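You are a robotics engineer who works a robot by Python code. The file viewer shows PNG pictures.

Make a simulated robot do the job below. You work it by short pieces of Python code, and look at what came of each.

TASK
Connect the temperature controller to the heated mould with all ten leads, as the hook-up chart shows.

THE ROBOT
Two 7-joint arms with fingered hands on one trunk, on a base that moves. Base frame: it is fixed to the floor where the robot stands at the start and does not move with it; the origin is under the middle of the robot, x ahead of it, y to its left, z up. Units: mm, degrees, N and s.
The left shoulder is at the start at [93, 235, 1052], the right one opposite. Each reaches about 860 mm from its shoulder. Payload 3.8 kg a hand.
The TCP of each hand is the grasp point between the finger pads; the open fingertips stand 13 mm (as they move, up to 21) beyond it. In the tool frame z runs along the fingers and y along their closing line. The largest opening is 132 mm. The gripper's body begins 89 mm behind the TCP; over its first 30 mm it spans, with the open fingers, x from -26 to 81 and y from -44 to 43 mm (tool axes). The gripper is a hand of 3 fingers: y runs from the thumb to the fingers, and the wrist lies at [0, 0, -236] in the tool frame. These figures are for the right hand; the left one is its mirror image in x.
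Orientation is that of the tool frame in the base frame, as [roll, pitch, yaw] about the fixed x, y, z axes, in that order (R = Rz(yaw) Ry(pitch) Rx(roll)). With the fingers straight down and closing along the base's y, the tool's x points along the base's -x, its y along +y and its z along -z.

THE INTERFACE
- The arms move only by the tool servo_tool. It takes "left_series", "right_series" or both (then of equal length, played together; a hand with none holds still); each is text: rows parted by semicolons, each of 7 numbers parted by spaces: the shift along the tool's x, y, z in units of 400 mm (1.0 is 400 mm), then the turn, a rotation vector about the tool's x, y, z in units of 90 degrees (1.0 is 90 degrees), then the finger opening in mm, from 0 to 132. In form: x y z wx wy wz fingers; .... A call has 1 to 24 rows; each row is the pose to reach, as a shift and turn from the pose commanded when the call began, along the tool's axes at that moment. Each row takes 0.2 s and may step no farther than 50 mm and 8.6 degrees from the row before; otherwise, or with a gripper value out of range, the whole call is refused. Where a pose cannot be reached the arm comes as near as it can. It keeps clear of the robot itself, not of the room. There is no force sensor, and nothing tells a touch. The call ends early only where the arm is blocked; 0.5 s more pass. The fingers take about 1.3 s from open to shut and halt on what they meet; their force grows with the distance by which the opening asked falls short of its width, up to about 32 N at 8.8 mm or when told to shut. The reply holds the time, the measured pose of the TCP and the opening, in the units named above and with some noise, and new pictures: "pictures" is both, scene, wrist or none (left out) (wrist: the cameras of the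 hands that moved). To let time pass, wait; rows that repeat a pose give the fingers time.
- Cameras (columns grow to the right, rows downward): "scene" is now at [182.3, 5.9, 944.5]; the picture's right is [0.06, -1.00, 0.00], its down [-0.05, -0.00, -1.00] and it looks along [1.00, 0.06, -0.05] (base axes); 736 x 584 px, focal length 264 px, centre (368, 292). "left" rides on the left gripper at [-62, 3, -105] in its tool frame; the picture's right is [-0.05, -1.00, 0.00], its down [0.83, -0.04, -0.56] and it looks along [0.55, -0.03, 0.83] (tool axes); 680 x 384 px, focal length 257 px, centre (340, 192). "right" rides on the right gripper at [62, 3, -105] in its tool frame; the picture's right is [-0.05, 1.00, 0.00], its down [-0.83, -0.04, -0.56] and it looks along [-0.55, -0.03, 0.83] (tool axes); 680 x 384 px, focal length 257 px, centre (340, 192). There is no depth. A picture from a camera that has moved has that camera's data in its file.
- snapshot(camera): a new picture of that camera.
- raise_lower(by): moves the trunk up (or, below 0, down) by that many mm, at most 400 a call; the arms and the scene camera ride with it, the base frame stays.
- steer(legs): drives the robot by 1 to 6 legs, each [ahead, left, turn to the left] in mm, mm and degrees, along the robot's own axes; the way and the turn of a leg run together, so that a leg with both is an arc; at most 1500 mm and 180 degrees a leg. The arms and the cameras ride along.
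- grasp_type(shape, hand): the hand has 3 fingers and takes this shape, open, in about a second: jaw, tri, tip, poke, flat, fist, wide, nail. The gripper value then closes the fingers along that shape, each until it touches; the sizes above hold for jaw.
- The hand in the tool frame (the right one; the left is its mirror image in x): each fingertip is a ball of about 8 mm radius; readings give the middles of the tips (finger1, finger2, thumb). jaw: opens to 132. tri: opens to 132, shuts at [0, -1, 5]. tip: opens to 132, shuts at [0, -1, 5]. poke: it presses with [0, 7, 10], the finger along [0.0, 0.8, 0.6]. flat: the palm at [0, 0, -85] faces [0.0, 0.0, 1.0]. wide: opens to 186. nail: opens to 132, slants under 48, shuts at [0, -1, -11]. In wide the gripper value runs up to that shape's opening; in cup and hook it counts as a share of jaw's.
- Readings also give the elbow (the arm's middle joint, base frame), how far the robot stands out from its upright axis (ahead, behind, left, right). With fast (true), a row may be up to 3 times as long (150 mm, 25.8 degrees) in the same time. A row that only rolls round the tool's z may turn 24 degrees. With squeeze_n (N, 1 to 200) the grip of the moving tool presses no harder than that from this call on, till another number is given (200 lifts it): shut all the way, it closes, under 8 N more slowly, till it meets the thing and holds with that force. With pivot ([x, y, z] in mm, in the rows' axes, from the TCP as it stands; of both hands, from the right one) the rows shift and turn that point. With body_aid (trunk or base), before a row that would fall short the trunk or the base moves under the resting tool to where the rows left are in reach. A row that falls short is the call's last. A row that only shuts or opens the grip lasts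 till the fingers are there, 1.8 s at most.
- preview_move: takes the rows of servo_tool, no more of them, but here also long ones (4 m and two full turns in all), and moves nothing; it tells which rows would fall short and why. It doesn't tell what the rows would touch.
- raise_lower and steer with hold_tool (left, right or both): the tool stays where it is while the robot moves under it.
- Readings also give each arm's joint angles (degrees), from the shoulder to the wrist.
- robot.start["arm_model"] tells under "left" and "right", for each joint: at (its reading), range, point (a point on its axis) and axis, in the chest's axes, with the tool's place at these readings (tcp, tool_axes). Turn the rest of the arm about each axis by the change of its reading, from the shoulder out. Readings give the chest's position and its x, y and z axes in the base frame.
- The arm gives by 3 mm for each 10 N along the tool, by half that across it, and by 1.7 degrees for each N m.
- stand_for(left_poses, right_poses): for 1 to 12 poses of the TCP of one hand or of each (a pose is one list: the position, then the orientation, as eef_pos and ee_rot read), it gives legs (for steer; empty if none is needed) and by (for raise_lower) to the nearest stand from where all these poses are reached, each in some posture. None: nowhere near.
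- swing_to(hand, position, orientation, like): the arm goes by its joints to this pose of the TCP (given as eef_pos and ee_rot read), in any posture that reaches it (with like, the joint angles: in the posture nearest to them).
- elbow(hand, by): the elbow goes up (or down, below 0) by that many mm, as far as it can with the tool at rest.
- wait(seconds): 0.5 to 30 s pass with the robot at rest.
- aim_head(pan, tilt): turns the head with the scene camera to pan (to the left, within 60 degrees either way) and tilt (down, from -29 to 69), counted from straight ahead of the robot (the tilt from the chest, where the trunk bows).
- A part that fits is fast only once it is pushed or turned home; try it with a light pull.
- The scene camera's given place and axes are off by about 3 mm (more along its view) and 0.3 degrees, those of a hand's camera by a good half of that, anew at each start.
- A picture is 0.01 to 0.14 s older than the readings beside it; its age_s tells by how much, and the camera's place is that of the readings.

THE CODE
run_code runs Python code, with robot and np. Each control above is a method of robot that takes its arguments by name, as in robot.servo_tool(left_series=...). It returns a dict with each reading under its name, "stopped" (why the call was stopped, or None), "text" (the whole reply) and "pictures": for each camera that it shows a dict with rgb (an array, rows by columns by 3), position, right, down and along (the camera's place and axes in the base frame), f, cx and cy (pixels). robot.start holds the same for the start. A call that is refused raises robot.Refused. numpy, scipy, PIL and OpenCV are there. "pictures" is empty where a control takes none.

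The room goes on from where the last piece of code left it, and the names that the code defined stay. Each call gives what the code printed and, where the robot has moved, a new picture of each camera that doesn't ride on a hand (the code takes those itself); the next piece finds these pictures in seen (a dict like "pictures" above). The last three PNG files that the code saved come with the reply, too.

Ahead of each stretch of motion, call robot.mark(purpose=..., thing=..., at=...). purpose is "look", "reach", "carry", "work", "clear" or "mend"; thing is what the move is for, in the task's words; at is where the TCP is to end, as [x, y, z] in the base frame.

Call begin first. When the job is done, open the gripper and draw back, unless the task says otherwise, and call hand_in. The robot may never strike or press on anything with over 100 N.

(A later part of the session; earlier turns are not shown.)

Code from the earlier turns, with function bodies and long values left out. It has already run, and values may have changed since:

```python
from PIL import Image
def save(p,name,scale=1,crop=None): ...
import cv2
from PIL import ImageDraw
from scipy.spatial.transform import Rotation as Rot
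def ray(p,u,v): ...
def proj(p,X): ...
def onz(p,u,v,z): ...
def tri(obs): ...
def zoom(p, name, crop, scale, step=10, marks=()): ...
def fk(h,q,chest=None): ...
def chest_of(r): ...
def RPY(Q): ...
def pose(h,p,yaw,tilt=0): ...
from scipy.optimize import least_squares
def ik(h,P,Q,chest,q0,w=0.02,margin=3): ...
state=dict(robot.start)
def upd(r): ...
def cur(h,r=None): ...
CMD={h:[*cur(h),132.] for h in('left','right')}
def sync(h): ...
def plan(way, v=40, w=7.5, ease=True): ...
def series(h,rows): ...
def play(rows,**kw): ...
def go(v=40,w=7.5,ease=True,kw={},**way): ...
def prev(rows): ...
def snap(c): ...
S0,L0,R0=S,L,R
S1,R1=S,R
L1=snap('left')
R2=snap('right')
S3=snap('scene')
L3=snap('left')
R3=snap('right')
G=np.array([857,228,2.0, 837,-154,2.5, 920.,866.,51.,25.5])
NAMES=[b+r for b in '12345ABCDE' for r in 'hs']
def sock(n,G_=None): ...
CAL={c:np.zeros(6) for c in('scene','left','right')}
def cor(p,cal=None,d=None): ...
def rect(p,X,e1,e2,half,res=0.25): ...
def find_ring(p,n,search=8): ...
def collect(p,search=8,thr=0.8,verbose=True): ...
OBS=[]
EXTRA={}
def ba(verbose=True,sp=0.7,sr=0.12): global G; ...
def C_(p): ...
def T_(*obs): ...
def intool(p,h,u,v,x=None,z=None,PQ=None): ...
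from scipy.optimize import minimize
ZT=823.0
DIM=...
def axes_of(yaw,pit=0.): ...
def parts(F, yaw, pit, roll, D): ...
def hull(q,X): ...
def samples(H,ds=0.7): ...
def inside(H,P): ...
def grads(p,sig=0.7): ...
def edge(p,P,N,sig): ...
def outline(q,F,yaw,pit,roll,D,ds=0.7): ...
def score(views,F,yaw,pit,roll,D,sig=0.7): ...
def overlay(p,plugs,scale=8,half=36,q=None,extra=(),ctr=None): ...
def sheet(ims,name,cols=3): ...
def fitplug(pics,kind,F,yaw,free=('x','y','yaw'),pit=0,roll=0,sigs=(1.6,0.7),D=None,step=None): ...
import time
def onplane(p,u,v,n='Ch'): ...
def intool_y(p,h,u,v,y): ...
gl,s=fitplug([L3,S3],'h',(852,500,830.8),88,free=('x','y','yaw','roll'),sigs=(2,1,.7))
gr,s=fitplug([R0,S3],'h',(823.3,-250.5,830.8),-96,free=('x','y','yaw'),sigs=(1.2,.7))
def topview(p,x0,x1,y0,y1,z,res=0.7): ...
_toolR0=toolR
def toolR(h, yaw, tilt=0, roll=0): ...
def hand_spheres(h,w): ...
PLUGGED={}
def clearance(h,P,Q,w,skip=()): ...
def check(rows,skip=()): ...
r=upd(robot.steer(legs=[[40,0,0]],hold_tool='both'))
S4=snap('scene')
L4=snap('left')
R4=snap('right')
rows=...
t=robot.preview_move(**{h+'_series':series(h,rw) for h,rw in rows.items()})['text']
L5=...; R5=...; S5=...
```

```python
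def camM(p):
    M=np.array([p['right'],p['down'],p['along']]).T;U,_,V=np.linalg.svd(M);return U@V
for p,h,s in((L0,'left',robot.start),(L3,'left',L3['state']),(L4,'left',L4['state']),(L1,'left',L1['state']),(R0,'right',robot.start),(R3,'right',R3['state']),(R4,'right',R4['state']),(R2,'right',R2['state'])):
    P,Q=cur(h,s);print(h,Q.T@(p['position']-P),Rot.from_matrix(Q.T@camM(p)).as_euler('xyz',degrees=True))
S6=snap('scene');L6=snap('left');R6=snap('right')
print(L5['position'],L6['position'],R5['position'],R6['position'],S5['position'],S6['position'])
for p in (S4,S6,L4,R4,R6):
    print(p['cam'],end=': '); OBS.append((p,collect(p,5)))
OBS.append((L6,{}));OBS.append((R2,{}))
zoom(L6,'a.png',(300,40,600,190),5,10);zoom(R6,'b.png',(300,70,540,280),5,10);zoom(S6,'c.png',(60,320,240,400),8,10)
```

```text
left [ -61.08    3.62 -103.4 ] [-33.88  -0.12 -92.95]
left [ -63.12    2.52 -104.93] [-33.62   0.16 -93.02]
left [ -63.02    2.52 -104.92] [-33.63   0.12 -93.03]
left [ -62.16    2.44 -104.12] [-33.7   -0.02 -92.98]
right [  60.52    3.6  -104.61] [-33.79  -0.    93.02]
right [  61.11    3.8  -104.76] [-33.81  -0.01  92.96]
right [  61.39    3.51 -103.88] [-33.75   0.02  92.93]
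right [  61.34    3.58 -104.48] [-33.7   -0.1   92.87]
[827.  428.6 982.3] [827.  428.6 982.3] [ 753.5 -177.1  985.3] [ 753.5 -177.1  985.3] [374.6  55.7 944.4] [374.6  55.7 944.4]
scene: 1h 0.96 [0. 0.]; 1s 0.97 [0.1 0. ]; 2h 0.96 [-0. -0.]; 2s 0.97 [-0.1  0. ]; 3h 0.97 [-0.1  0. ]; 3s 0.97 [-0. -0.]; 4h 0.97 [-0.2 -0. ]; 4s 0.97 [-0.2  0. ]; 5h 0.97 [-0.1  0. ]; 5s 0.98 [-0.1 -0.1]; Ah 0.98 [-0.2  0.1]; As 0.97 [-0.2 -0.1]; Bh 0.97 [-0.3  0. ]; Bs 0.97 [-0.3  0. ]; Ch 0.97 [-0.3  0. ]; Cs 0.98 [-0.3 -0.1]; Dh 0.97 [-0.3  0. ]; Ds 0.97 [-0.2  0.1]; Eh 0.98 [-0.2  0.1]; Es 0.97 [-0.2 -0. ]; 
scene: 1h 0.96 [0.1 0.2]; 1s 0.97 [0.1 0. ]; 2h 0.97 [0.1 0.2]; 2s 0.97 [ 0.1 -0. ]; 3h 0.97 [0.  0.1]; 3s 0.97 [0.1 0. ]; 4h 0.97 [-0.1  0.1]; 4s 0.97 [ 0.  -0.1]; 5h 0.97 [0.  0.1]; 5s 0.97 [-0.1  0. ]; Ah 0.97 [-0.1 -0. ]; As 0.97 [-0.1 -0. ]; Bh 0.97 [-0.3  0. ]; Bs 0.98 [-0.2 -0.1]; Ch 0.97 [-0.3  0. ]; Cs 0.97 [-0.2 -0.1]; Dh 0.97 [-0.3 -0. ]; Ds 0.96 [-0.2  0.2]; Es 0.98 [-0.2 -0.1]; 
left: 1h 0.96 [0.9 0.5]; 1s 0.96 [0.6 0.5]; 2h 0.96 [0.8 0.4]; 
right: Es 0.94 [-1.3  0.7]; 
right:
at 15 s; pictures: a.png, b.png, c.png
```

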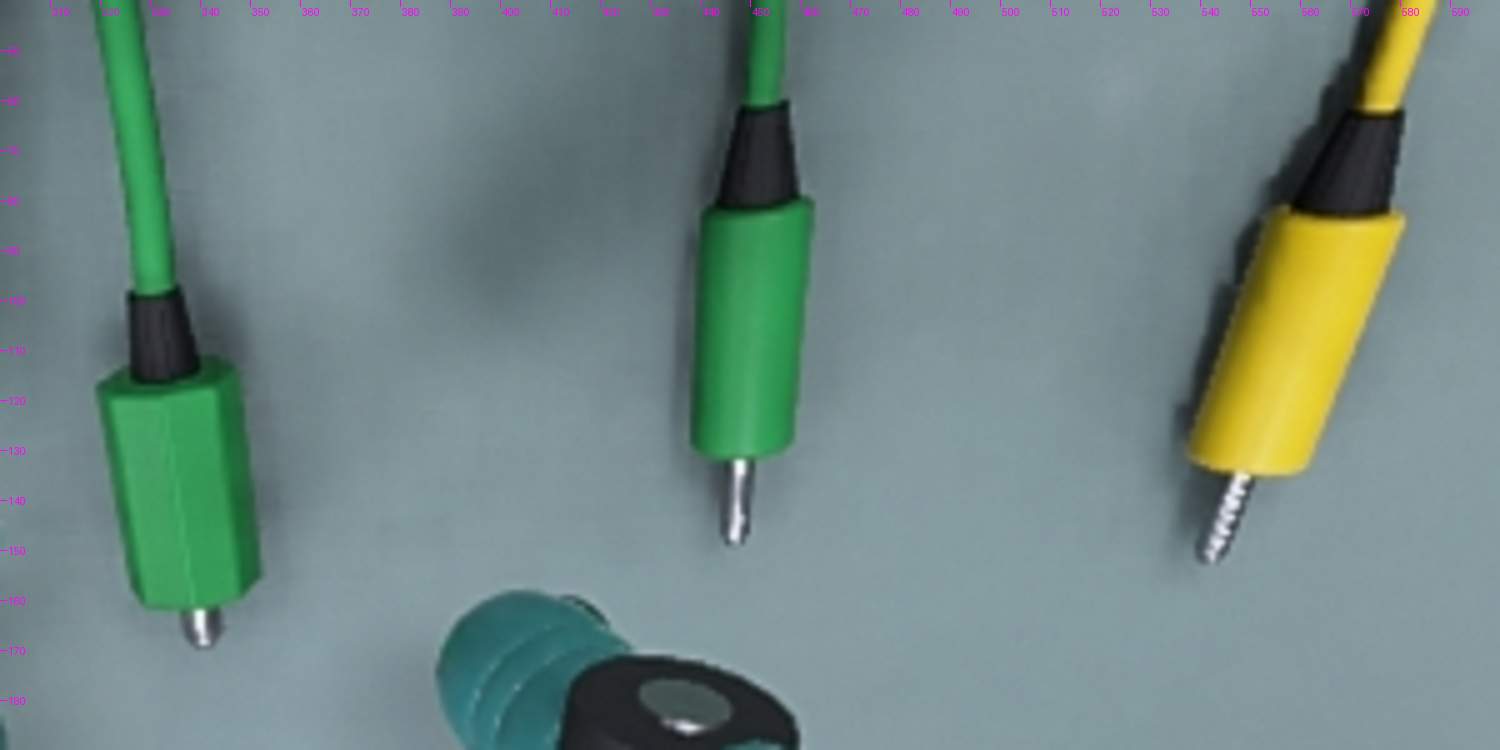

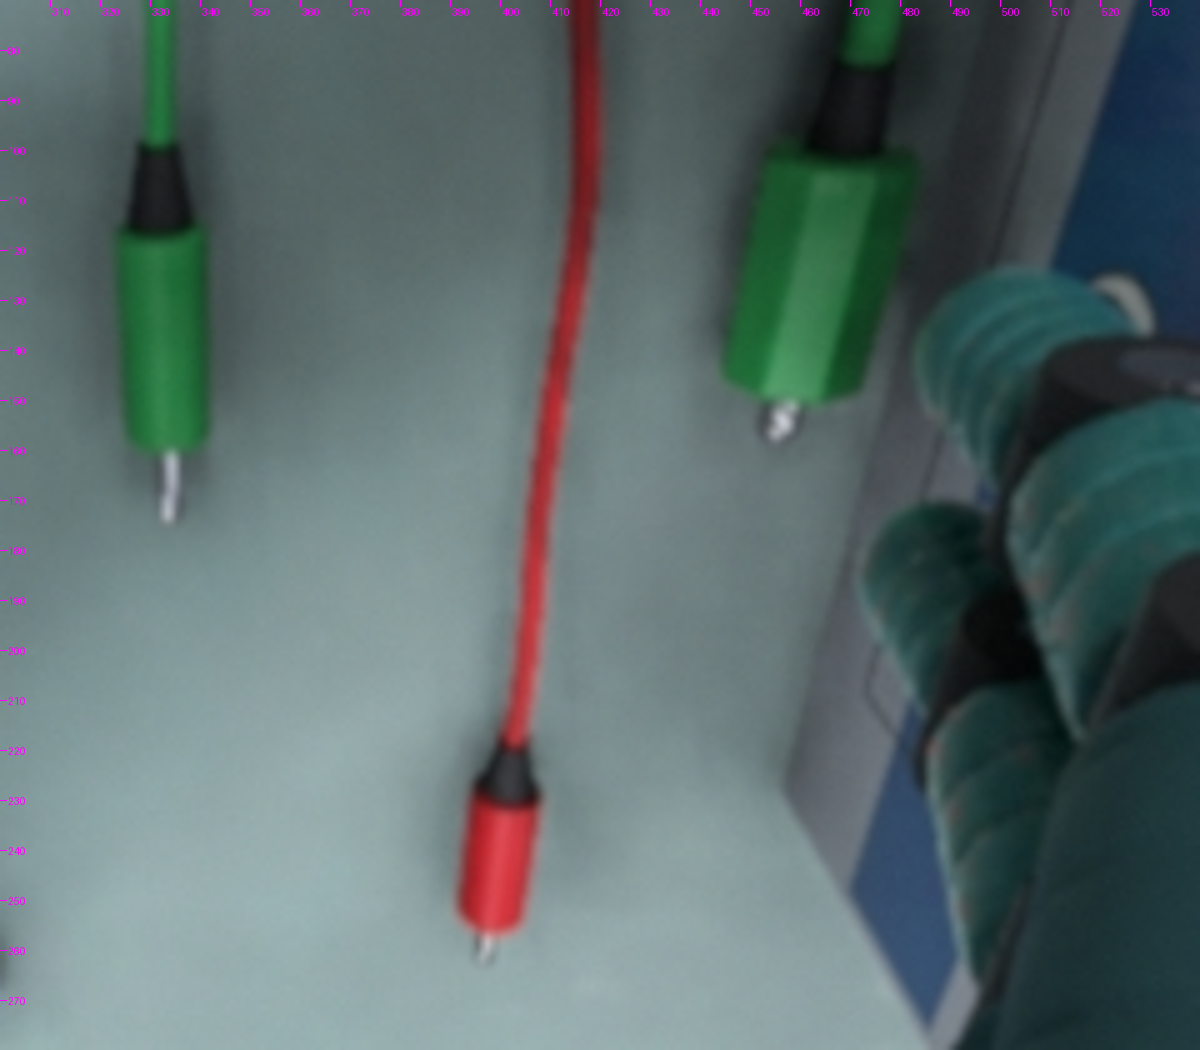

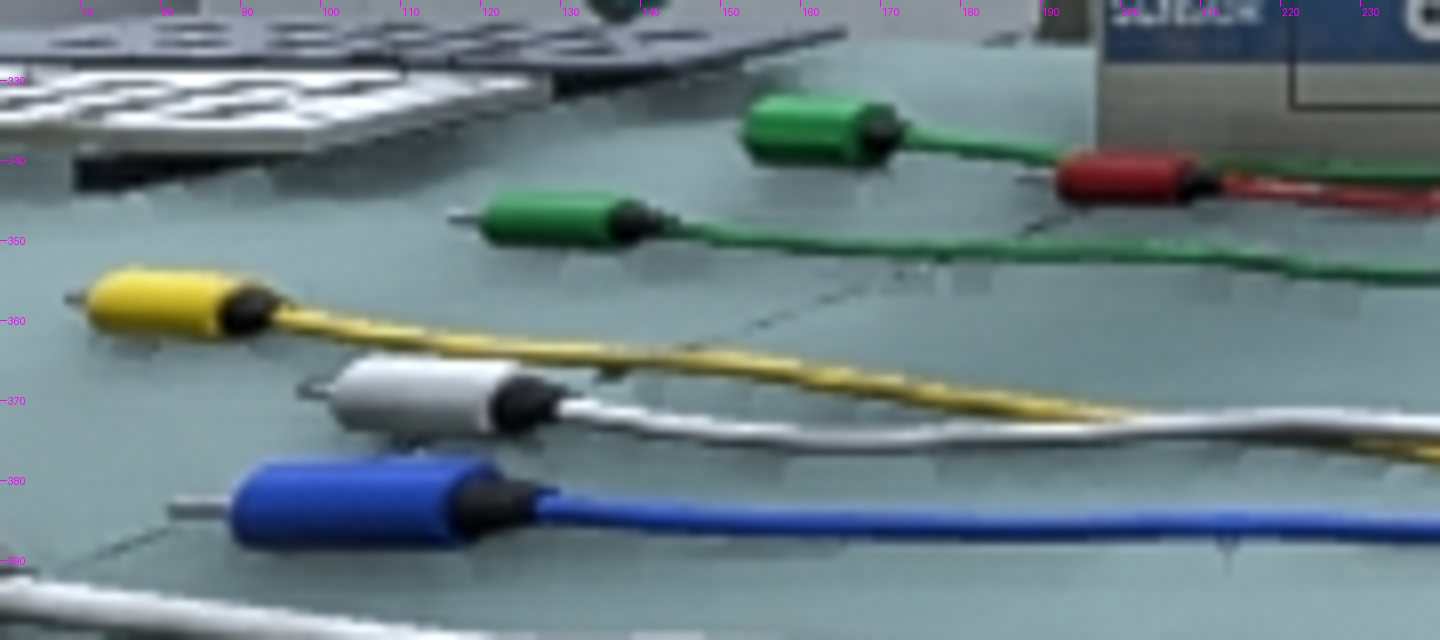

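```python
def ringsearch_big(p,n): return find_ring(p,n,3)
EXTRA.clear()
EXTRA['gsLtip']=[(L6,447,148.6),(L3,293.3,195.5),(S6,116,347.3)]
EXTRA['ysLtip']=[(L6,542,152.1),(L3,335,204.3),(S6,68,357.3)]
EXTRA['rsRtip']=[(R6,396.9,262.3),(R3,396.8,110.3),(S3,638.5,347.7),(R2,577.5,46.5)]
EXTRA['mcorner']=[(R6,457.3,227.5),(R3,450.3,74),(S3,594.3,343.3)]
OBS[[i for i,(p,o) in enumerate(OBS) if p is R6][0]]=(R6,{})
zoom(R6,'c.png',(530,0,680,180),5,10,marks=[proj(cor(R6),sock(n)[0]) for n in('Ds','Eh')])
ba(sp=0.2,sr=0.03)
C2T={'left':(np.array([-62.3,2.8,-104.4]),Rot.from_euler('xyz',[-33.72,0,-93.0],degrees=True).as_matrix()),
     'right':(np.array([61.4,3.4,-104.5]),Rot.from_euler('xyz',[-33.75,0,92.97],degrees=True).as_matrix())}
def tcp_of(p):
    t,M=C2T[p['cam']];Q=camM(p)@M.T;return p['position']-Q@t,Q
print(tcp_of(L6)[0],tcp_of(R6)[0])
ims=[]
for nm,pics,k,F,yw in [('green sL',[L6,L3,S6],'s',(783,494,828.4),90),('yel sL',[L6,L3,L1],'s',(727,513,828.4),80),('green hL',[L6,L3,S6],'h',(855,498,830.8),83),('green sR',[R6,S6,R0],'s',(748,-254,828.4),-90),('green hR',[R6,S3,R0],'h',(825,-251,830.8),-92),('yel sR',[R6,S6,R0],'s',(618,-226,828.4),-90)]:
    f,s=fitplug(pics[:1],k,F,yw,free=('x','y','yaw'),sigs=(4,2))
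    f,s=fitplug(pics,k,f[0],f[1],free=('x','y','z','yaw','L','r')+(('roll',) if k=='h' else ()),sigs=(1.0,0.7))
    print(nm,f[0],np.round(f[1:4],1),{a:round(float(b),1) for a,b in f[4].items()},round(s,2)); ims.append(overlay(pics[0],[f],4,55))
sheet(ims,'a.png')
```

```text
scene 20 rms 0.02 [-0.    0.02  0.01 -0.    0.    0.  ]
scene 20 rms 0.03 [-0.02  0.02  0.04 -0.   -0.    0.  ]
scene 20 rms 0.03 [-0.02 -0.01  0.04  0.   -0.   -0.  ]
scene 20 rms 0.03 [ 0.02  0.02  0.   -0.    0.    0.  ]
right 5 rms 0.09 [-0.   -0.03  0.03  0.01  0.    0.  ]
left 1 rms 0.64 [-0.   -0.19 -0.07  0.02 -0.01  0.02]
left 3 rms 0.14 [-0.03  0.14  0.05 -0.01 -0.   -0.01]
right 1 rms 0.42 [-0.07 -0.28 -0.12  0.03 -0.   -0.01]
scene 20 rms 0.03 [ 0.03 -0.02 -0.03  0.    0.   -0.  ]
scene 19 rms 0.04 [-0.   -0.02 -0.06  0.    0.    0.  ]
left 3 rms 0.15 [-0.02  0.1   0.04 -0.01  0.   -0.01]
right 1 rms 0.41 [ 0.06  0.17  0.07 -0.02  0.    0.01]
gsLtip [786.56 509.1  826.37] [ 0.06 -0.07 -0.12  0.33  0.13  0.24]
ysLtip [729.03 522.56 826.21] [ 0.16 -0.04 -0.47  0.26  0.07  0.38]
rsRtip [ 792.21 -360.03  828.74] [ 0.45  0.27 -0.25 -0.36 -0.63 -0.5  -0.6   0.15]
mcorner [ 842.12 -329.58  821.16] [ 0.16  0.5  -0.14 -0.34 -0.11  0.62]
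G [ 851.81  252.98    1.26  843.67 -156.7     1.23  915.85  860.91   51.97   25.93] 
sd [1.07 0.96 0.16 0.9  0.83 0.16 1.5  1.51 0.07 0.07]
{'scene': array([ 2.1 ,  2.07,  0.1 , -0.17, -0.07,  0.15]), 'left': array([-1.35,  2.73, -0.68,  0.04, -0.24,  0.23]), 'right': array([-0.1 , -0.04,  2.02,  0.13, -0.11, -0.03])}
[1.02 1.58 1.02 0.07 0.08 0.02 1.13 1.33 1.23 0.11 0.11 0.13 0.97 1.11 1.28 0.11 0.13 0.1 ]
[847.53 487.49 877.9 ] [ 749.5  -238.59  880.88]
green sL [785.66 495.49 826.65] [86.7  0.   0. ] {'L': 26.9, 'r': 5.7, 'pin': 12.0, 'rp': 1.5, 'cl': 10.0, 'c0': 3.5, 'c1': 2.2, 'n': 20.0} 12.75
yel sL [727.85 509.23 826.23] [80.9  0.   0. ] {'L': 27.0, 'r': 5.6, 'pin': 12.0, 'rp': 1.5, 'cl': 10.0, 'c0': 3.5, 'c1': 2.2, 'n': 20.0} 17.08
green hL [855.37 499.61 830.05] [85.5  0.  11.3] {'L': 26.5, 'r': 9.2, 'pin': 9.5, 'rp': 2.0, 'cl': 10.0, 'c0': 4.5, 'c1': 3.2, 'n': 6.0} 13.04
green sR [ 744.43 -253.59  827.07] [-92.5   0.    0. ] {'L': 26.3, 'r': 5.4, 'pin': 12.0, 'rp': 1.5, 'cl': 10.0, 'c0': 3.5, 'c1': 2.2, 'n': 20.0} 12.16
green hR [ 824.96 -249.7   830.53] [-90.8   0.    6.7] {'L': 26.0, 'r': 8.7, 'pin': 9.5, 'rp': 2.0, 'cl': 10.0, 'c0': 4.5, 'c1': 3.2, 'n': 6.0} 11.49
yel sR [ 616.98 -224.33  827.84] [-90.   0.   0.] {'L': 26.8, 'r': 5.6, 'pin': 12.0, 'rp': 1.5, 'cl': 10.0, 'c0': 3.5, 'c1': 2.2, 'n': 20.0} 13.58
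at 15 s; pictures: c.png, a.png
```

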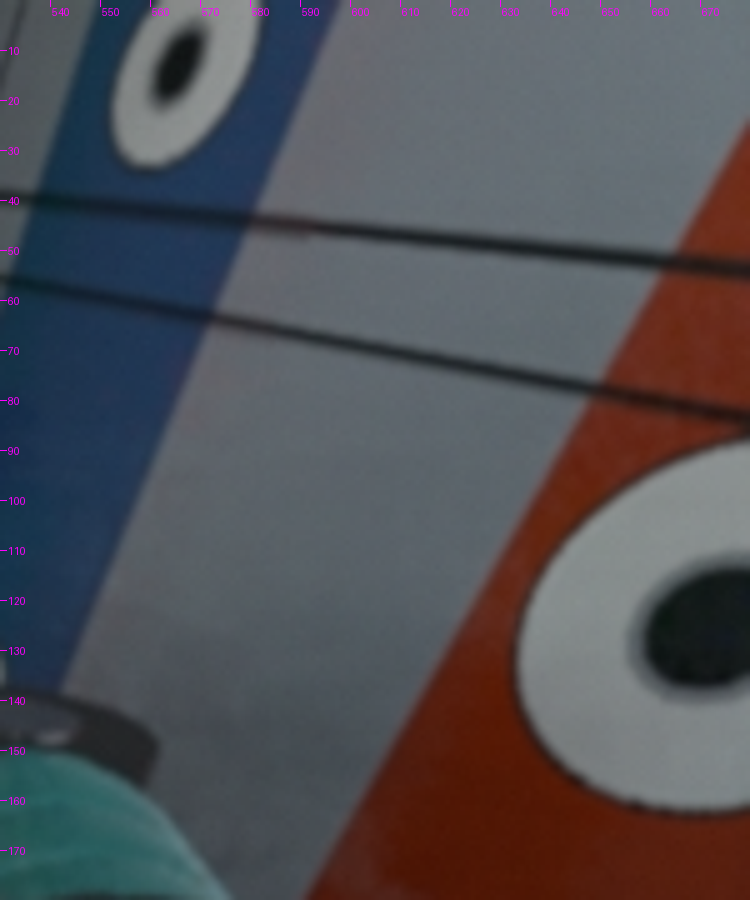

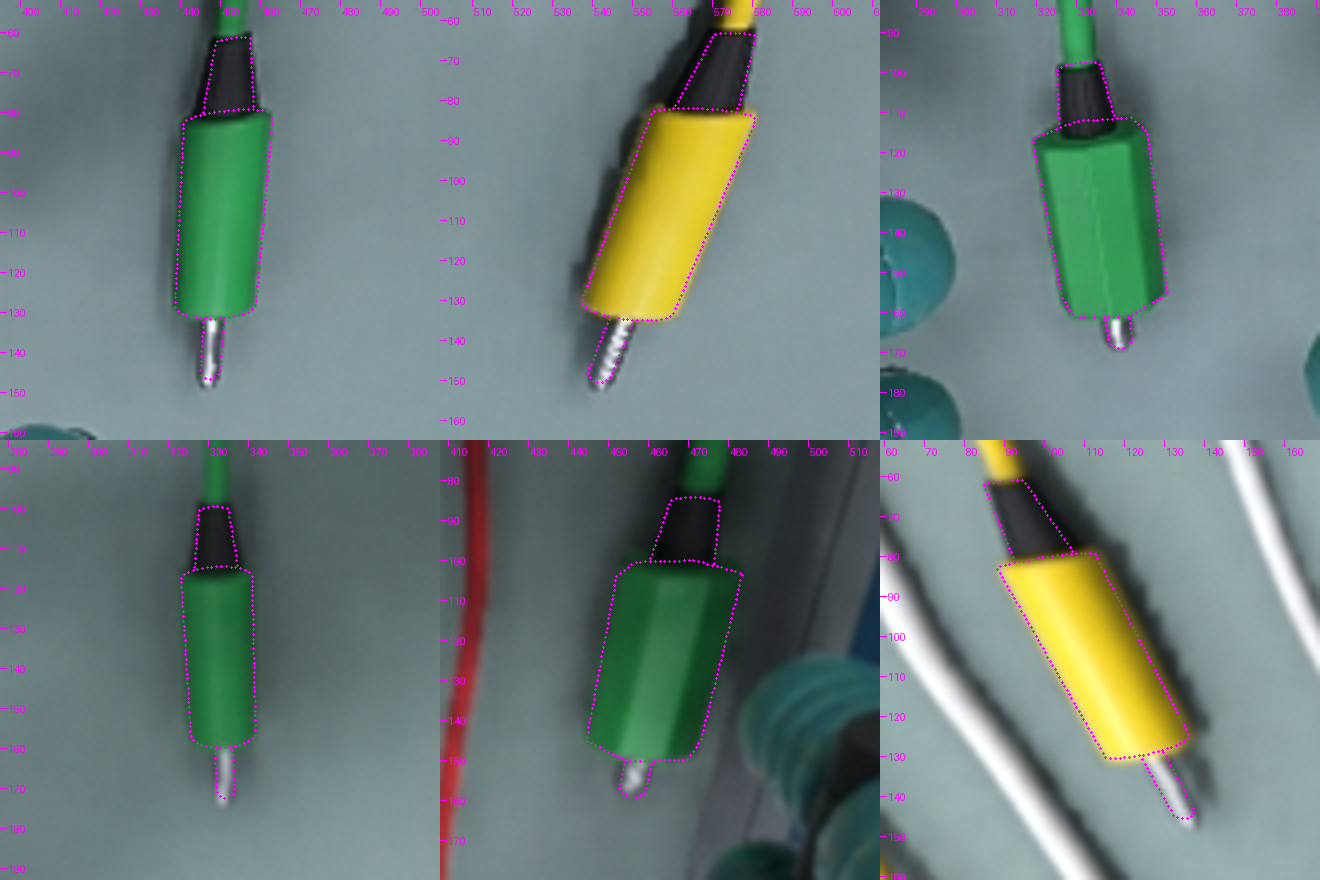

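```python
ZT=821.5
DIM['s'].update(L=26.6,r=5.55,pin=13.,cl=10.3,c0=4.0,c1=2.4,rp=1.5);DIM['h'].update(L=26.4,r=9.1,pin=10.,cl=10.5,n=8,c0=4.6,c1=3.2,rp=2.25)
def ballpts(q,X,r,n=60):
    d=X-q['position'];D=np.linalg.norm(d);d=d/D;a=np.cross(d,[0.3,0.2,1]);a/=np.linalg.norm(a);b=np.cross(d,a);t=np.linspace(0,2*np.pi,n,endpoint=False)
    rr=r*D/np.sqrt(D*D-r*r);return proj(q,X+rr*(np.outer(np.cos(t),a)+np.outer(np.sin(t),b)))
def tipsheet(p,tips,scale=6,half=28):
    P,Q=tcp_of(p);q=C_(p);ims=[]
    for t,r in zip(tips,(8,8,8.8)):
        X=P+Q@np.array(t,float);c=proj(q,X);cr=(int(c[0])-half,int(c[1])-half,int(c[0])+half,int(c[1])+half)
        im=zoom(p,None,cr,scale,10);d=ImageDraw.Draw(im)
        for u,v in ballpts(q,X,r): x=(u-cr[0])*scale;y=(v-cr[1])*scale;d.ellipse([x-1,y-1,x+1,y+1],fill=(255,0,255))
        ims.append(im)
    return ims
sheet(tipsheet(R6,[(12,74,5),(-12,74,5),(0,-75,4)])+tipsheet(R3,[(12,27.4,5),(-12,27.4,5),(0,-28.6,4)])+tipsheet(L3,[(-12,74,5),(12,74,5),(0,-75,4)])+tipsheet(L6,[(-12,26,5),(12,26,5),(0,-27,4)]),'a.png',3)
gl,s=fitplug([L6],'h',(855.3,499.5,ZT+8.4),85.5,roll=22.5,sigs=(1,.7));print(gl[:4],s)
gr,s=fitplug([R6],'h',(825,-250,ZT+8.4),-91,roll=22.5,sigs=(1,.7));print(gr[:4],s)
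sheet([overlay(L6,[gl],5,50),overlay(R6,[gr],5,50)],'b.png')
```

```text
(array([855.07, 499.79, 829.9 ]), np.float64(85.99166842699307), 0, 22.5) 4.834866744529586
(array([ 824.31, -249.73,  829.9 ]), np.float64(-92.79807677925905), 0, 22.5) 3.4888546745327518
at 15 s; pictures: a.png, b.png
```

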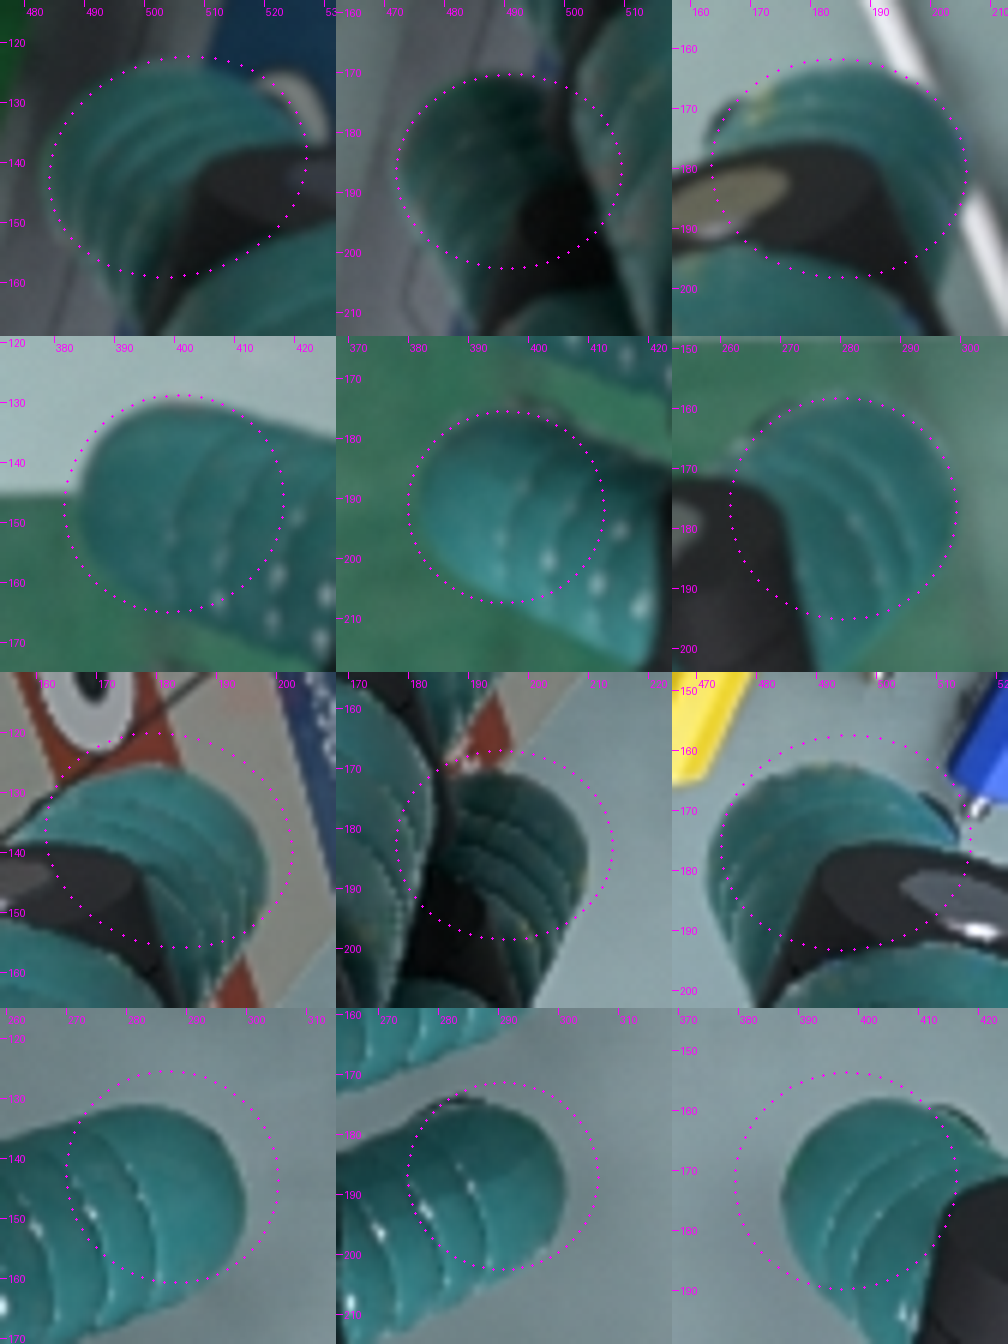

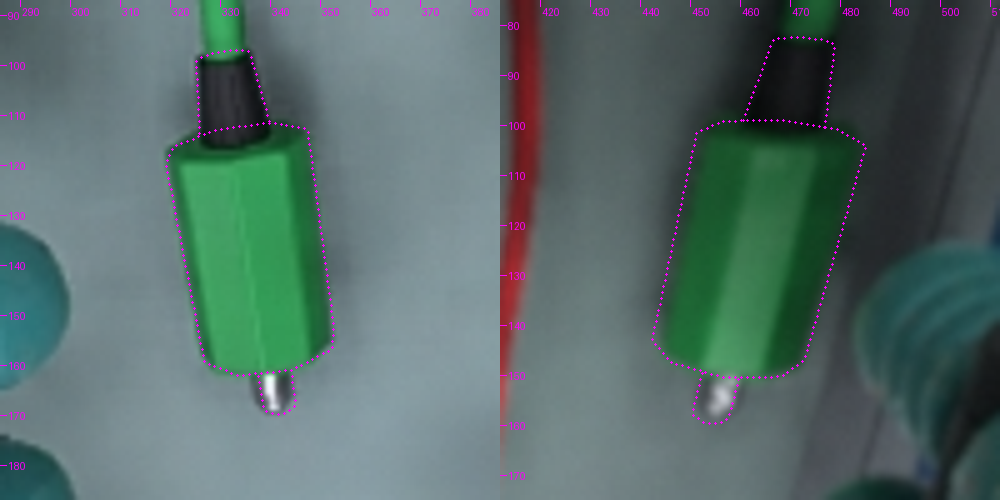

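```python
def tip_fit(p,tip,r,side,h):
    # pixel of a fingertip ball's middle, from its inner and upper outline
    P,Q=tcp_of(p);q=cor(p,np.zeros(6));X=P+Q@np.array(tip,float);c=proj(q,X);B=ballpts(q,X,r,120)-c
    ang=np.degrees(np.arctan2(-B[:,1],B[:,0]*side));m=(ang>-25)&(ang<105);B=B[m];N=B/np.linalg.norm(B,axis=1)[:,None]
    best=None
    for du in np.arange(-4,4.1,1):
        for dv in np.arange(-4,4.1,1):
            s=np.sqrt(edge(p,c+[du,dv]+B,N,1.0)).mean()
            if best is None or s>best[0]: best=(s,du,dv)
    f=lambda x:-np.sqrt(edge(p,c+x[:2]+B*x[2],N,0.7)).mean()
    x0=np.array([best[1],best[2],1.]);rr=minimize(f,x0,method='Nelder-Mead',options=dict(initial_simplex=np.r_[[x0],x0+np.diag([.5,.5,.03])]))
    return c+rr.x[:2],rr.x
TIPOBS=[]
OPEN=[(12,74,5),(-12,74,5),(0,-75,4.2)]
for p,tips in((L0,OPEN),(L1,OPEN),(L3,OPEN),(R0,OPEN),(R3,[(12,27.4,5),(-12,27.4,5),(0,-28.6,4.2)]),(R1,None)):
    if tips is None: continue
    h=p['cam']
    for t,r in zip(tips,(8,8,8.8)):
        side=(1 if t[1]>0 else -1)*(1 if h=='left' else -1)
        uv,x=tip_fit(p,t,r,side,h);print(h,t,x)
        TIPOBS.append((p,np.array(t,float),uv))
```

```text
left (12, 74, 5) [ 2.74 -4.08  0.85]
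left (-12, 74, 5) [ 1.24 -0.39  1.  ]
left (0, -75, 4.2) [ 1.94 -2.47  0.98]
left (12, 74, 5) [ 1.24 -2.05  0.95]
left (-12, 74, 5) [ 3.03 -1.08  0.89]
left (0, -75, 4.2) [ 0.04 -1.5   1.  ]
left (12, 74, 5) [ 1.6  -2.28  0.93]
left (-12, 74, 5) [ 1.45 -0.53  0.96]
left (0, -75, 4.2) [ 0.9  -1.26  0.99]
right (12, 74, 5) [ 3.5  -0.62  0.9 ]
right (-12, 74, 5) [ 3.68 -0.95  0.9 ]
right (0, -75, 4.2) [ 0.06 -0.49  0.91]
right (12, 27.4, 5) [ 0.83 -1.49  0.8 ]
right (-12, 27.4, 5) [1.87 0.41 0.91]
right (0, -28.6, 4.2) [0.36 1.44 0.97]
at 15 s; pictures: none, as the robot has not moved
```

```python
TIPSHIFT={'left':np.array([0.9,-2.3]),'right':np.array([1.8,0.85])}
def ba(verbose=True,sp=0.5,sr=0.08):
    global G
    from scipy.sparse import lil_matrix
    cams=['scene','left','right']; pics=[p for p,o in OBS]
    nx=list(EXTRA); X0=[tri([(cor(p),u,v) for p,u,v in EXTRA[n]])[0] for n in nx]
    idx={id(p):i for i,p in enumerate(pics)};NG=len(G)
    light=[{k:p[k] for k in('position','right','down','along','f','cx','cy','cam')} for p in pics]
    ref={}
    for h in('left','right'):
        t,M=C2T[h];pp=dict(position=t,right=M[:,0],down=M[:,1],along=M[:,2],f=257.2,cx=340.,cy=192.,cam=h);ref[h]=(pp,proj(pp,[0,0,5])+TIPSHIFT[h])
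    x0=np.r_[G,np.concatenate([CAL[c] for c in cams]),np.concatenate([p.get('d',np.zeros(6)) for p in pics]),np.ravel(X0)]
    def f(x,det=False):
        g=x[:NG];cal={c:x[NG+6*i:NG+6*i+6] for i,c in enumerate(cams)};D=x[NG+18:NG+18+6*len(pics)].reshape(-1,6);XS=x[NG+18+6*len(pics):].reshape(-1,3)
        SK={n:sock(n,g)[0] for n in NAMES};res=[];qs=[]
        for p,(_,o),d in zip(light,OBS,D):
            q=cor(p,cal[p['cam']],d);qs.append(q);sc=p['cam']=='scene'
            if o:
                e=proj(q,np.array([SK[n] for n in o]))-np.array(list(o.values()));res.append(e.ravel()/(0.1 if sc else 0.3))
                if det and not sc: print(p['cam'],len(o),'rms %.2f'%np.sqrt((e**2).mean()),d)
            res.append(d/np.array([sp]*3+[sr]*3)/(0.3 if sc else 1))
        for n,X in zip(nx,XS):
            e=np.array([proj(qs[idx[id(p)]],X)-[u,v] for p,u,v in EXTRA[n]]); res.append(e.ravel()/0.6)
            if det: print(n,X,e.ravel())
        for c in cams: res.append(cal[c]/(np.array([2.2,2.2,3,.25,.25,.25])*(1 if c=='scene' else .6)))
        for h in ref: res.append((proj(cor(ref[h][0],cal[h]),[0,0,5])-ref[h][1])/0.6)
        return np.concatenate(res)
    s=least_squares(f,x0,loss='soft_l1',f_scale=2.5,max_nfev=15,x_scale='jac')
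    G=s.x[:NG].copy()
    for i,c in enumerate(cams): CAL[c]=s.x[NG+6*i:NG+6*i+6].copy()
    for p,d in zip(pics,s.x[NG+18:NG+18+6*len(pics)].reshape(-1,6)): p['d']=d
    if verbose: f(s.x,True)
    sd=np.sqrt(np.diag(np.linalg.inv(s.jac.T@s.jac)))
    print('G',G,'\nsd',sd[:NG]); print(CAL)
OBS[[i for i,(p,o) in enumerate(OBS) if p is R6][0]]=(R6,{'Ds':np.array([565.6,13.3])})
ba()
for nm,pics,k,F,yw in [('green sL',[L6,L3,S6],'s',(785.6,495,827),87),('green hL',[L6,L3,S6],'h',(855,499,830),85),('green sR',[R6,S6,R0],'s',(745,-254,827),-92),('green hR',[R6,S3,R0],'h',(825,-250,830),-92),('yel sR',[R6,S6,R0],'s',(617,-224,827.5),-90)]:
    f,s=fitplug(pics,k,F,yw,free=('x','y','z','yaw'),roll=22.5,sigs=(1.2,0.7));print(nm,f[0],round(f[1],1),round(s,2))
print(proj(C_(R6),[sock('Ds')[0],sock('Eh')[0]]))
```

```text
right 5 rms 0.07 [-0.    0.35 -0.31 -0.13 -0.02 -0.01]
left 1 rms 0.12 [-0.11 -0.5  -0.29  0.06 -0.04  0.06]
left 3 rms 0.11 [-0.33  0.45  0.29 -0.05 -0.05 -0.04]
right 1 rms 0.85 [-0.65 -1.17 -1.53  0.11 -0.03 -0.09]
left 3 rms 0.11 [-0.31  0.44  0.19 -0.04 -0.03 -0.06]
right 1 rms 0.15 [-0.02 -0.95 -0.53  0.1   0.02 -0.04]
right 1 rms 3.02 [ 7.12 39.21 32.72 -0.06  0.07  0.18]
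gsLtip [785.88 509.76 824.09] [ 0.07  0.12 -0.14  0.05  0.21  0.26]
ysLtip [728.2  522.94 824.03] [ 0.14  0.12 -0.41  0.08  0.14  0.39]
rsRtip [ 791.34 -359.95  830.67] [  0.11 -37.06  -0.44   2.01   0.72  -2.99   0.3   -0.01]
mcorner [ 831.58 -326.81  829.59] [  2.45 -44.57  -7.34   1.11   3.83  -3.9 ]
G [ 852.44  254.53    1.09  844.04 -155.64    1.27  913.39  858.36   51.99   25.95] 
sd [0.66 0.65 0.11 0.69 0.63 0.11 1.11 1.13 0.05 0.05]
{'scene': array([ 1.04,  4.4 ,  0.11, -0.17, -0.09,  0.15]), 'left': array([-1.21,  2.09,  1.37,  0.15, -0.07,  0.03]), 'right': array([0.02, 0.44, 5.39, 0.42, 0.02, 0.02])}
green sL [784.92 495.83 824.25] 87.8 12.92
green hL [854.75 500.39 827.87] 85.7 12.64
green sR [ 745.58 -252.82  824.38] -90.9 9.47
green hR [ 828.15 -249.82  827.2 ] -87.5 8.55
yel sR [ 619.43 -224.69  824.26] -87.8 9.51
[[565.65   9.02]
 [682.37 126.72]]
at 15 s; pictures: none, as the robot has not moved
```

```python
OBS[[i for i,(p,o) in enumerate(OBS) if p is R6][0]]=(R6,{'Cs':np.array([565.6,13.3])})
for p,o in OBS: p['d']=np.zeros(6)
G=np.array([851.81,252.98,1.26,843.67,-156.7,1.23,915.85,860.91,51.97,25.93])
CAL.update(scene=np.array([2.1,2.07,.1,-.17,-.07,.15]),left=np.zeros(6),right=np.zeros(6))
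ba()
for nm,pics,k,F,yw in [('green sL',[L6,L3,S6],'s',(785.6,495,827),87),('green hL',[L6,L3,S6],'h',(855,499,830),85),('green sR',[R6,S6,R0],'s',(745,-254,827),-92),('green hR',[R6,S3,R0],'h',(825,-250,830),-92),('yel sR',[R6,S6,R0],'s',(617,-224,827.5),-90)]:
    f,s=fitplug(pics,k,F,yw,free=('x','y','z','yaw'),roll=22.5,sigs=(1.2,0.7));print(nm,f[0],round(f[1],1),round(s,2))
print(proj(C_(R6),[sock('Cs')[0],sock('Dh')[0]]))
```

```text
right 5 rms 0.03 [ 0.06 -0.13  0.1   0.04  0.02 -0.  ]
left 1 rms 0.13 [-0.05 -0.55 -0.23  0.07 -0.03  0.06]
left 3 rms 0.10 [-0.19  0.43  0.22 -0.03 -0.02 -0.02]
right 1 rms 0.12 [-0.26 -0.53 -0.24  0.05 -0.01 -0.04]
left 3 rms 0.10 [-0.17  0.41  0.16 -0.02 -0.01 -0.04]
right 1 rms 0.05 [ 0.05  0.24  0.13 -0.03 -0.    0.01]
right 1 rms 0.06 [ 0.4   0.54 -0.01 -0.02  0.02  0.04]
gsLtip [784.83 508.12 825.71] [ 0.06  0.02 -0.03  0.14  0.18  0.17]
ysLtip [727.29 521.38 825.46] [ 0.17  0.06 -0.34  0.1   0.15  0.38]
rsRtip [ 791.68 -360.61  827.71] [ 0.07 -0.15 -0.11  0.21 -0.51 -0.51 -0.28  0.05]
mcorner [ 841.36 -329.61  820.95] [-0.12  0.18  0.09 -0.06 -0.18  0.2 ]
G [ 851.03  252.85    1.19  842.94 -156.95    1.18  914.83  859.87   51.98   25.95] 
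sd [0.54 0.51 0.11 0.54 0.5  0.11 0.84 0.86 0.05 0.04]
{'scene': array([ 2.52,  3.  , -0.77, -0.18, -0.09,  0.15]), 'left': array([-0.19,  1.36, -0.33,  0.06, -0.14,  0.03]), 'right': array([-0.61, -0.28,  3.03,  0.14, -0.1 ,  0.  ])}
green sL [783.9  494.35 825.84] 87.7 12.99
green hL [853.42 498.77 829.53] 85.7 12.56
green sR [ 744.33 -254.67  825.89] -92.2 12.22
green hR [ 825.46 -250.7   829.05] -90.4 11.01
yel sR [ 616.28 -224.9   826.3 ] -91.2 13.5
[[565.66  13.37]
 [671.82 124.98]]
at 15 s; pictures: none, as the robot has not moved
```

```python
ZT=820.6
def resync(p):
    h=p['cam'];CMD[h][0],CMD[h][1]=tcp_of(p)
def look(settle=0.5,cams=('scene','left','right')):
    time.sleep(settle);o=[snap(c) for c in cams]
    for p in o:
        if p['cam']!='scene': resync(p)
    return o
resync(L6);resync(R6)
QL=toolR('left',76.5,0,4);QR=toolR('right',-91.2)
robot.mark(purpose='reach',thing='green heater lead, both plugs',at=[758,-237.5,848.5])
rows=plan({'left':[((851.5,485.5,856),QL,34),((852,485.3,836.6),QL,34)],'right':[((757.5,-237.5,862),QR,132),((758,-237.5,848.4),QR,132)]},v=12)
check(rows);play(rows)
robot.mark(purpose='work',thing='green heater lead: draw its plug away from the mould',at=[736,-237.5,848])
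go(right=[((736,-237,847.8),QR,132)],v=6)
S,L,R=look()
zoom(R,'r.png',(340,90,620,250),5,10);zoom(L,'l.png',(200,90,480,250),5,10);print(tcp_of(L)[0],tcp_of(R)[0])
```

```text
left min clearance {'table': (np.float64(1.2), 3), 'ctl': (np.float64(4.3), 3), 'mould': (np.float64(386.8), 3), 'plugs': (999, 0)}
right min clearance {'table': (np.float64(14.8), 3), 'ctl': (np.float64(239.7), 3), 'mould': (np.float64(1.3), 3), 'plugs': (999, 0)}
left rows 4 pos [853.4 484.6 836.8] err [ 1.4 -0.7  0.2] rot err [-0.07  0.12  0.1 ] w 34.5 q [106.  68. -71.  49.  94. -87.  -8.]
right rows 4 pos [ 759.4 -237.6  848.4] err [ 1.4 -0.1  0. ] rot err [-0.2  0.2 -0.3] w 131.4 q [106.  74. -70.  91.  95. -90.  43.]
right rows 4 pos [ 738.9 -237.2  849.8] err [ 2.9 -0.2  2. ] rot err [-0.  -0.1 -0.3] w 130.8 q [105.  78. -70.  97.  96. -90.  46.]
[853.45 484.18 837.57] [ 738.01 -236.62  849.16]
at 18 s; pictures: scene, r.png, l.png
```

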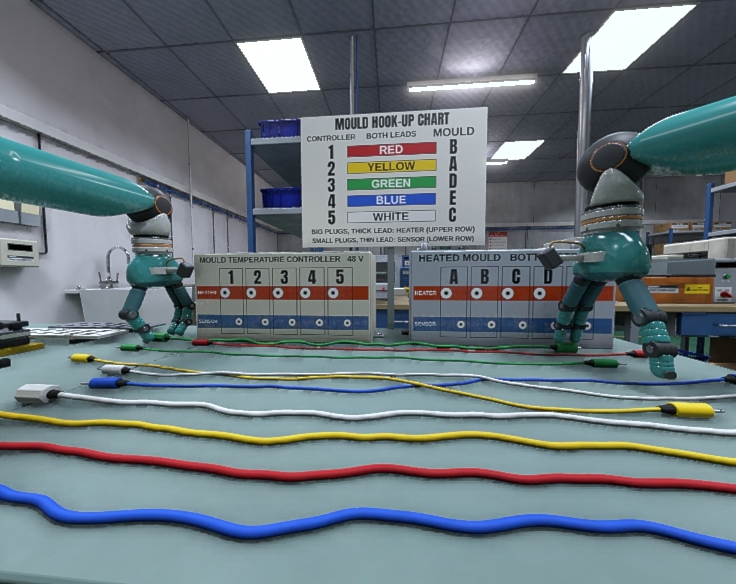

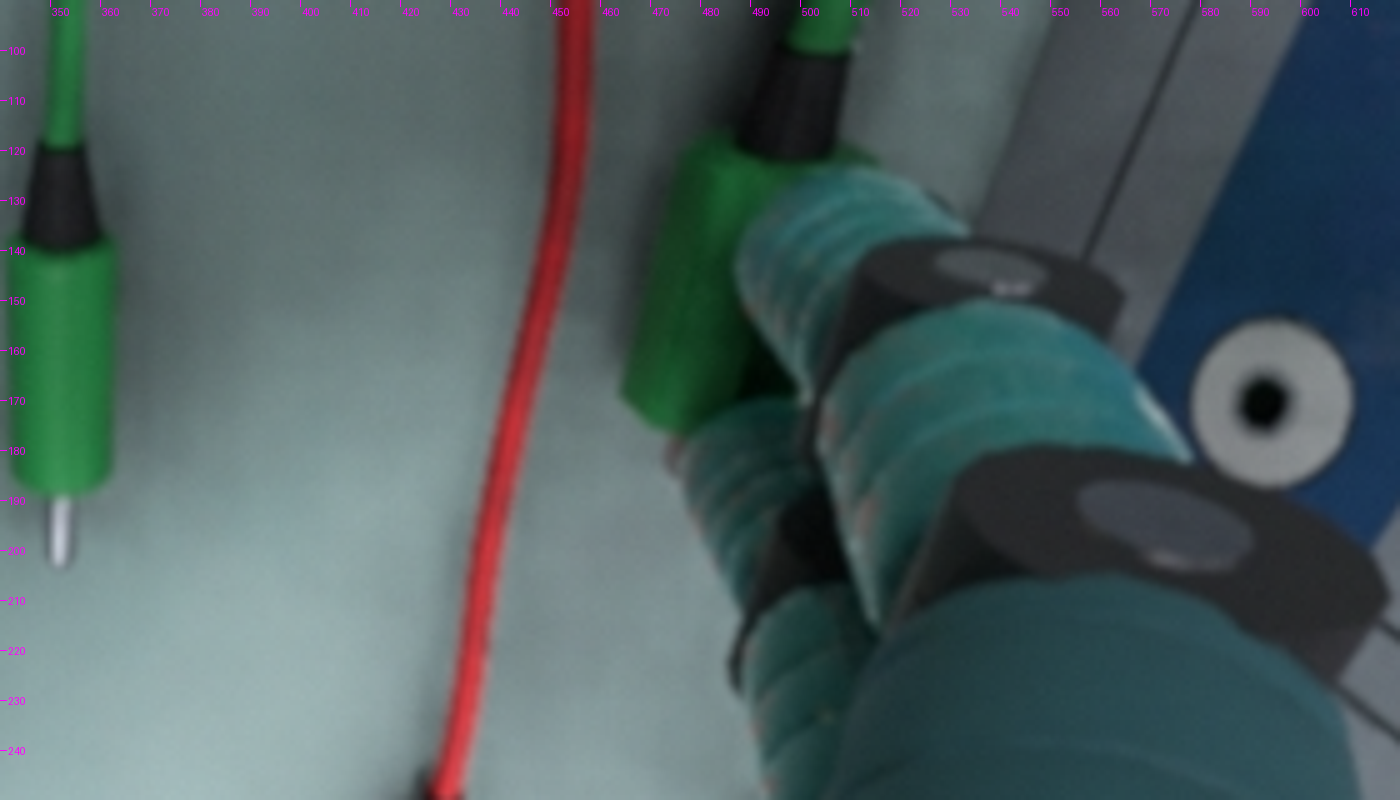

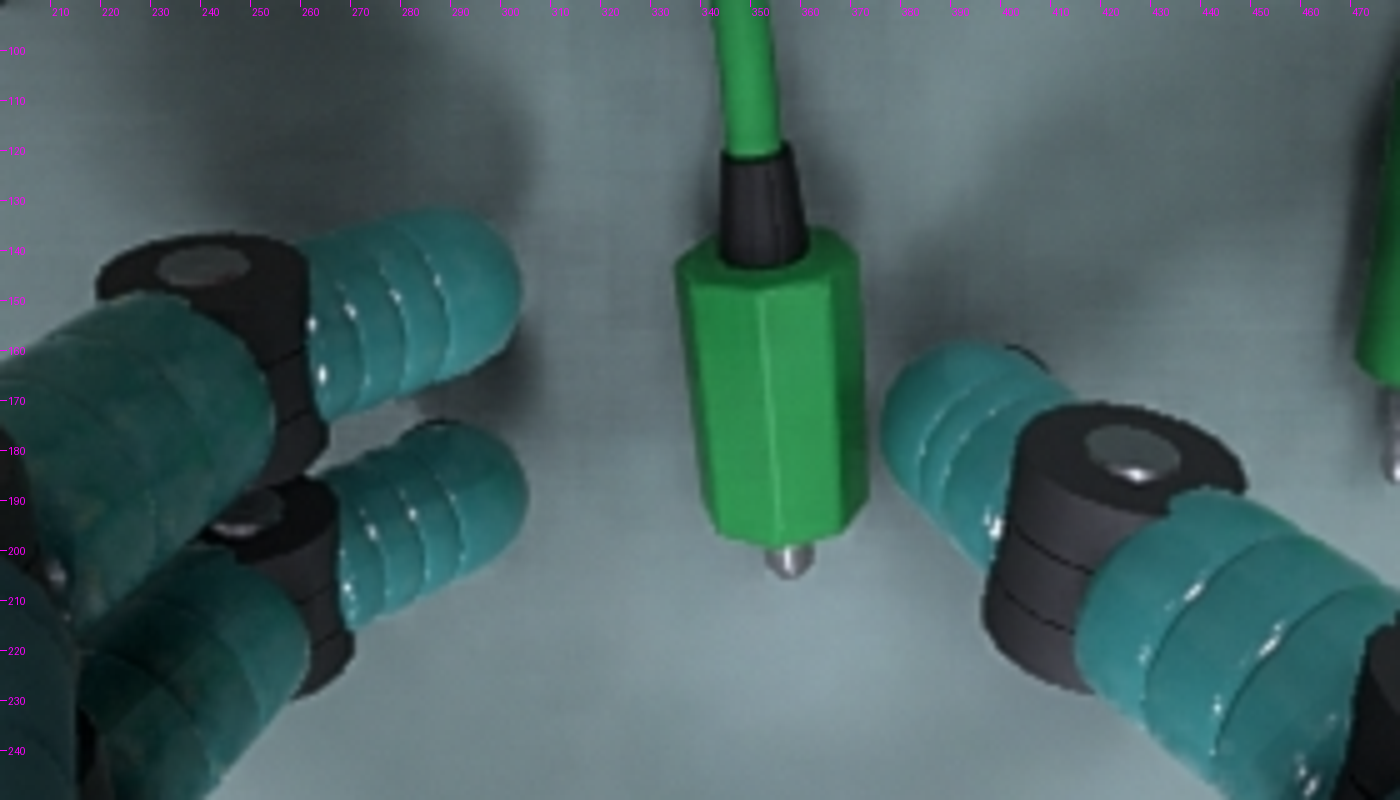

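```python
def fit_table(p,kind,F,yaw,extra=(),wide=True):
    z=ZT+(8.5 if kind=='h' else 5.5);F=np.array([F[0],F[1],z]);views=[(p,C_(p))];D=DIM[kind]
    if wide:
        best=max((score(views,F+[dx,dy,0],yaw+dw,0,22.5,D,2.0),dx,dy,dw) for dx in(-9,-6,-3,0,3,6,9) for dy in(-3,0,3) for dw in(-7,0,7))
        F=F+[best[1],best[2],0];yaw=yaw+best[3]
    return fitplug([p]+list(extra),kind,F,yaw,roll=22.5,sigs=(1.5,.7))
gl,s=fit_table(L,'h',(849,499),86);print(gl[:4],s)
gr,s=fit_table(R,'h',(812,-250),-92);print(gr[:4],s)
sheet([overlay(L,[gl],5,60),overlay(R,[gr],5,60)],'b.png')
print(collect(R,4))
```

```text
(array([847.22, 497.91, 829.1 ]), np.float64(85.91008433698087), 0, 22.5) 4.552342510231856
(array([ 813.36, -250.35,  829.1 ]), np.float64(-91.36701187808924), 0, 22.5) 3.09827652152174
Ds 0.95 [0.9 1.1]; 
{'Ds': array([593.33, 170.9 ])}
at 18 s; pictures: b.png
```

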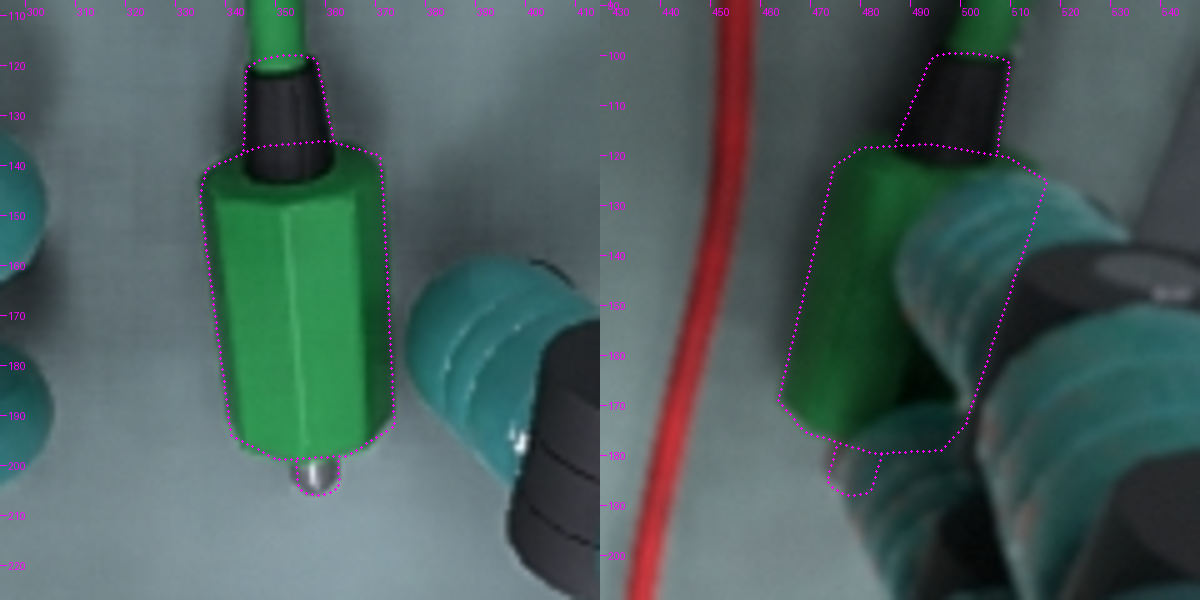

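```python
robot.mark(purpose='reach',thing='green heater lead, controller-end plug',at=[846.3,484.7,836.8])
QL=toolR('left',79,0,4)
rows=plan({'left':[((847,484.7,836.8),QL,26),((846.2,484.7,836.8),QL,0)]},v=10);check(rows)
play(rows,squeeze_n=14)
robot.mark(purpose='work',thing='green heater lead: rake its plug clear of the mould',at=[725,-237,840.5])
QF=toolR('right',-91.2,0,-3)
def at_tip(Q,tip,X): return np.array(X,float)-Q@np.array(tip,float)
ft=(0,74,5)
wp=[(at_tip(QR,ft,(813.5,-237,848.5)),QR,132),(at_tip(QF,ft,(829,-237,848)),QF,132),(at_tip(QF,ft,(831,-237,841)),QF,132),(at_tip(QF,ft,(830.5,-237,ZT+11.5)),QF,132),(at_tip(QF,ft,(799,-237,ZT+11)),QF,132)]
rows=plan({'right':wp},v=[6,12,7,7,10],ease=False);check(rows);play(rows)
robot.mark(purpose='reach',thing='green heater lead, mould-end plug',at=[782,-237,862])
QG=toolR('right',-91.2,0,4)
rows=plan({'right':[(at_tip(QF,ft,(802,-237,ZT+34)),QF,120),((750,-237,866),QR,62),((779,-237,862),QG,28)]},v=14,ease=False);check(rows);play(rows)
S,L,R=look()
zoom(R,'r.png',(200,40,560,250),4,10);zoom(L,'l.png',(200,90,480,250),5,10);print(tcp_of(L)[0],tcp_of(R)[0],state['left_fingertips'],state['right_fingertips'])
```

```text
left min clearance {'table': (np.float64(1.8), 0), 'ctl': (np.float64(6.6), 0), 'mould': (np.float64(385.4), 0), 'plugs': (999, 0)}
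left rows 2 pos [847.6 483.8 836. ] err [ 1.4 -0.9 -0.8] rot err [ 0.02 -0.41  0.1 ] w 13.2 q [106.  70. -73.  53.  95. -85.  -4.]
right min clearance {'table': (np.float64(3.0), 7), 'ctl': (np.float64(236.2), 3), 'mould': (np.float64(2.4), 3), 'plugs': (999, 0)}
right rows 8 pos [ 727.6 -235.1  849.4] err [2.22 0.36 8.93] rot err [ 0.25 -2.41  0.19] w 132.1 q [104.  78. -68.  99.  96. -90.  46.]
right min clearance {'table': (np.float64(19.4), 0), 'ctl': (np.float64(235.2), 6), 'mould': (np.float64(5.8), 6), 'plugs': (999, 0)}
right rows 7 pos [ 778.1 -238.8  861.8] err [-0.9 -1.8 -0.2] rot err [0.21 0.5  0.2 ] w 56.2 q [107.  74. -69.  89.  94. -89.  41.]
[846.92 483.92 836.41] [ 779.2  -237.55  862.74] [[-11.6, 12.1, 4.9], [11.5, 11.5, 4.7], [0.2, -17.0, 3.9]] [[11.9, 33.0, 5.1], [-11.8, 31.9, 5.5], [-0.2, -41.2, 4.3]]
at 24 s; pictures: scene, r.png, l.png
```

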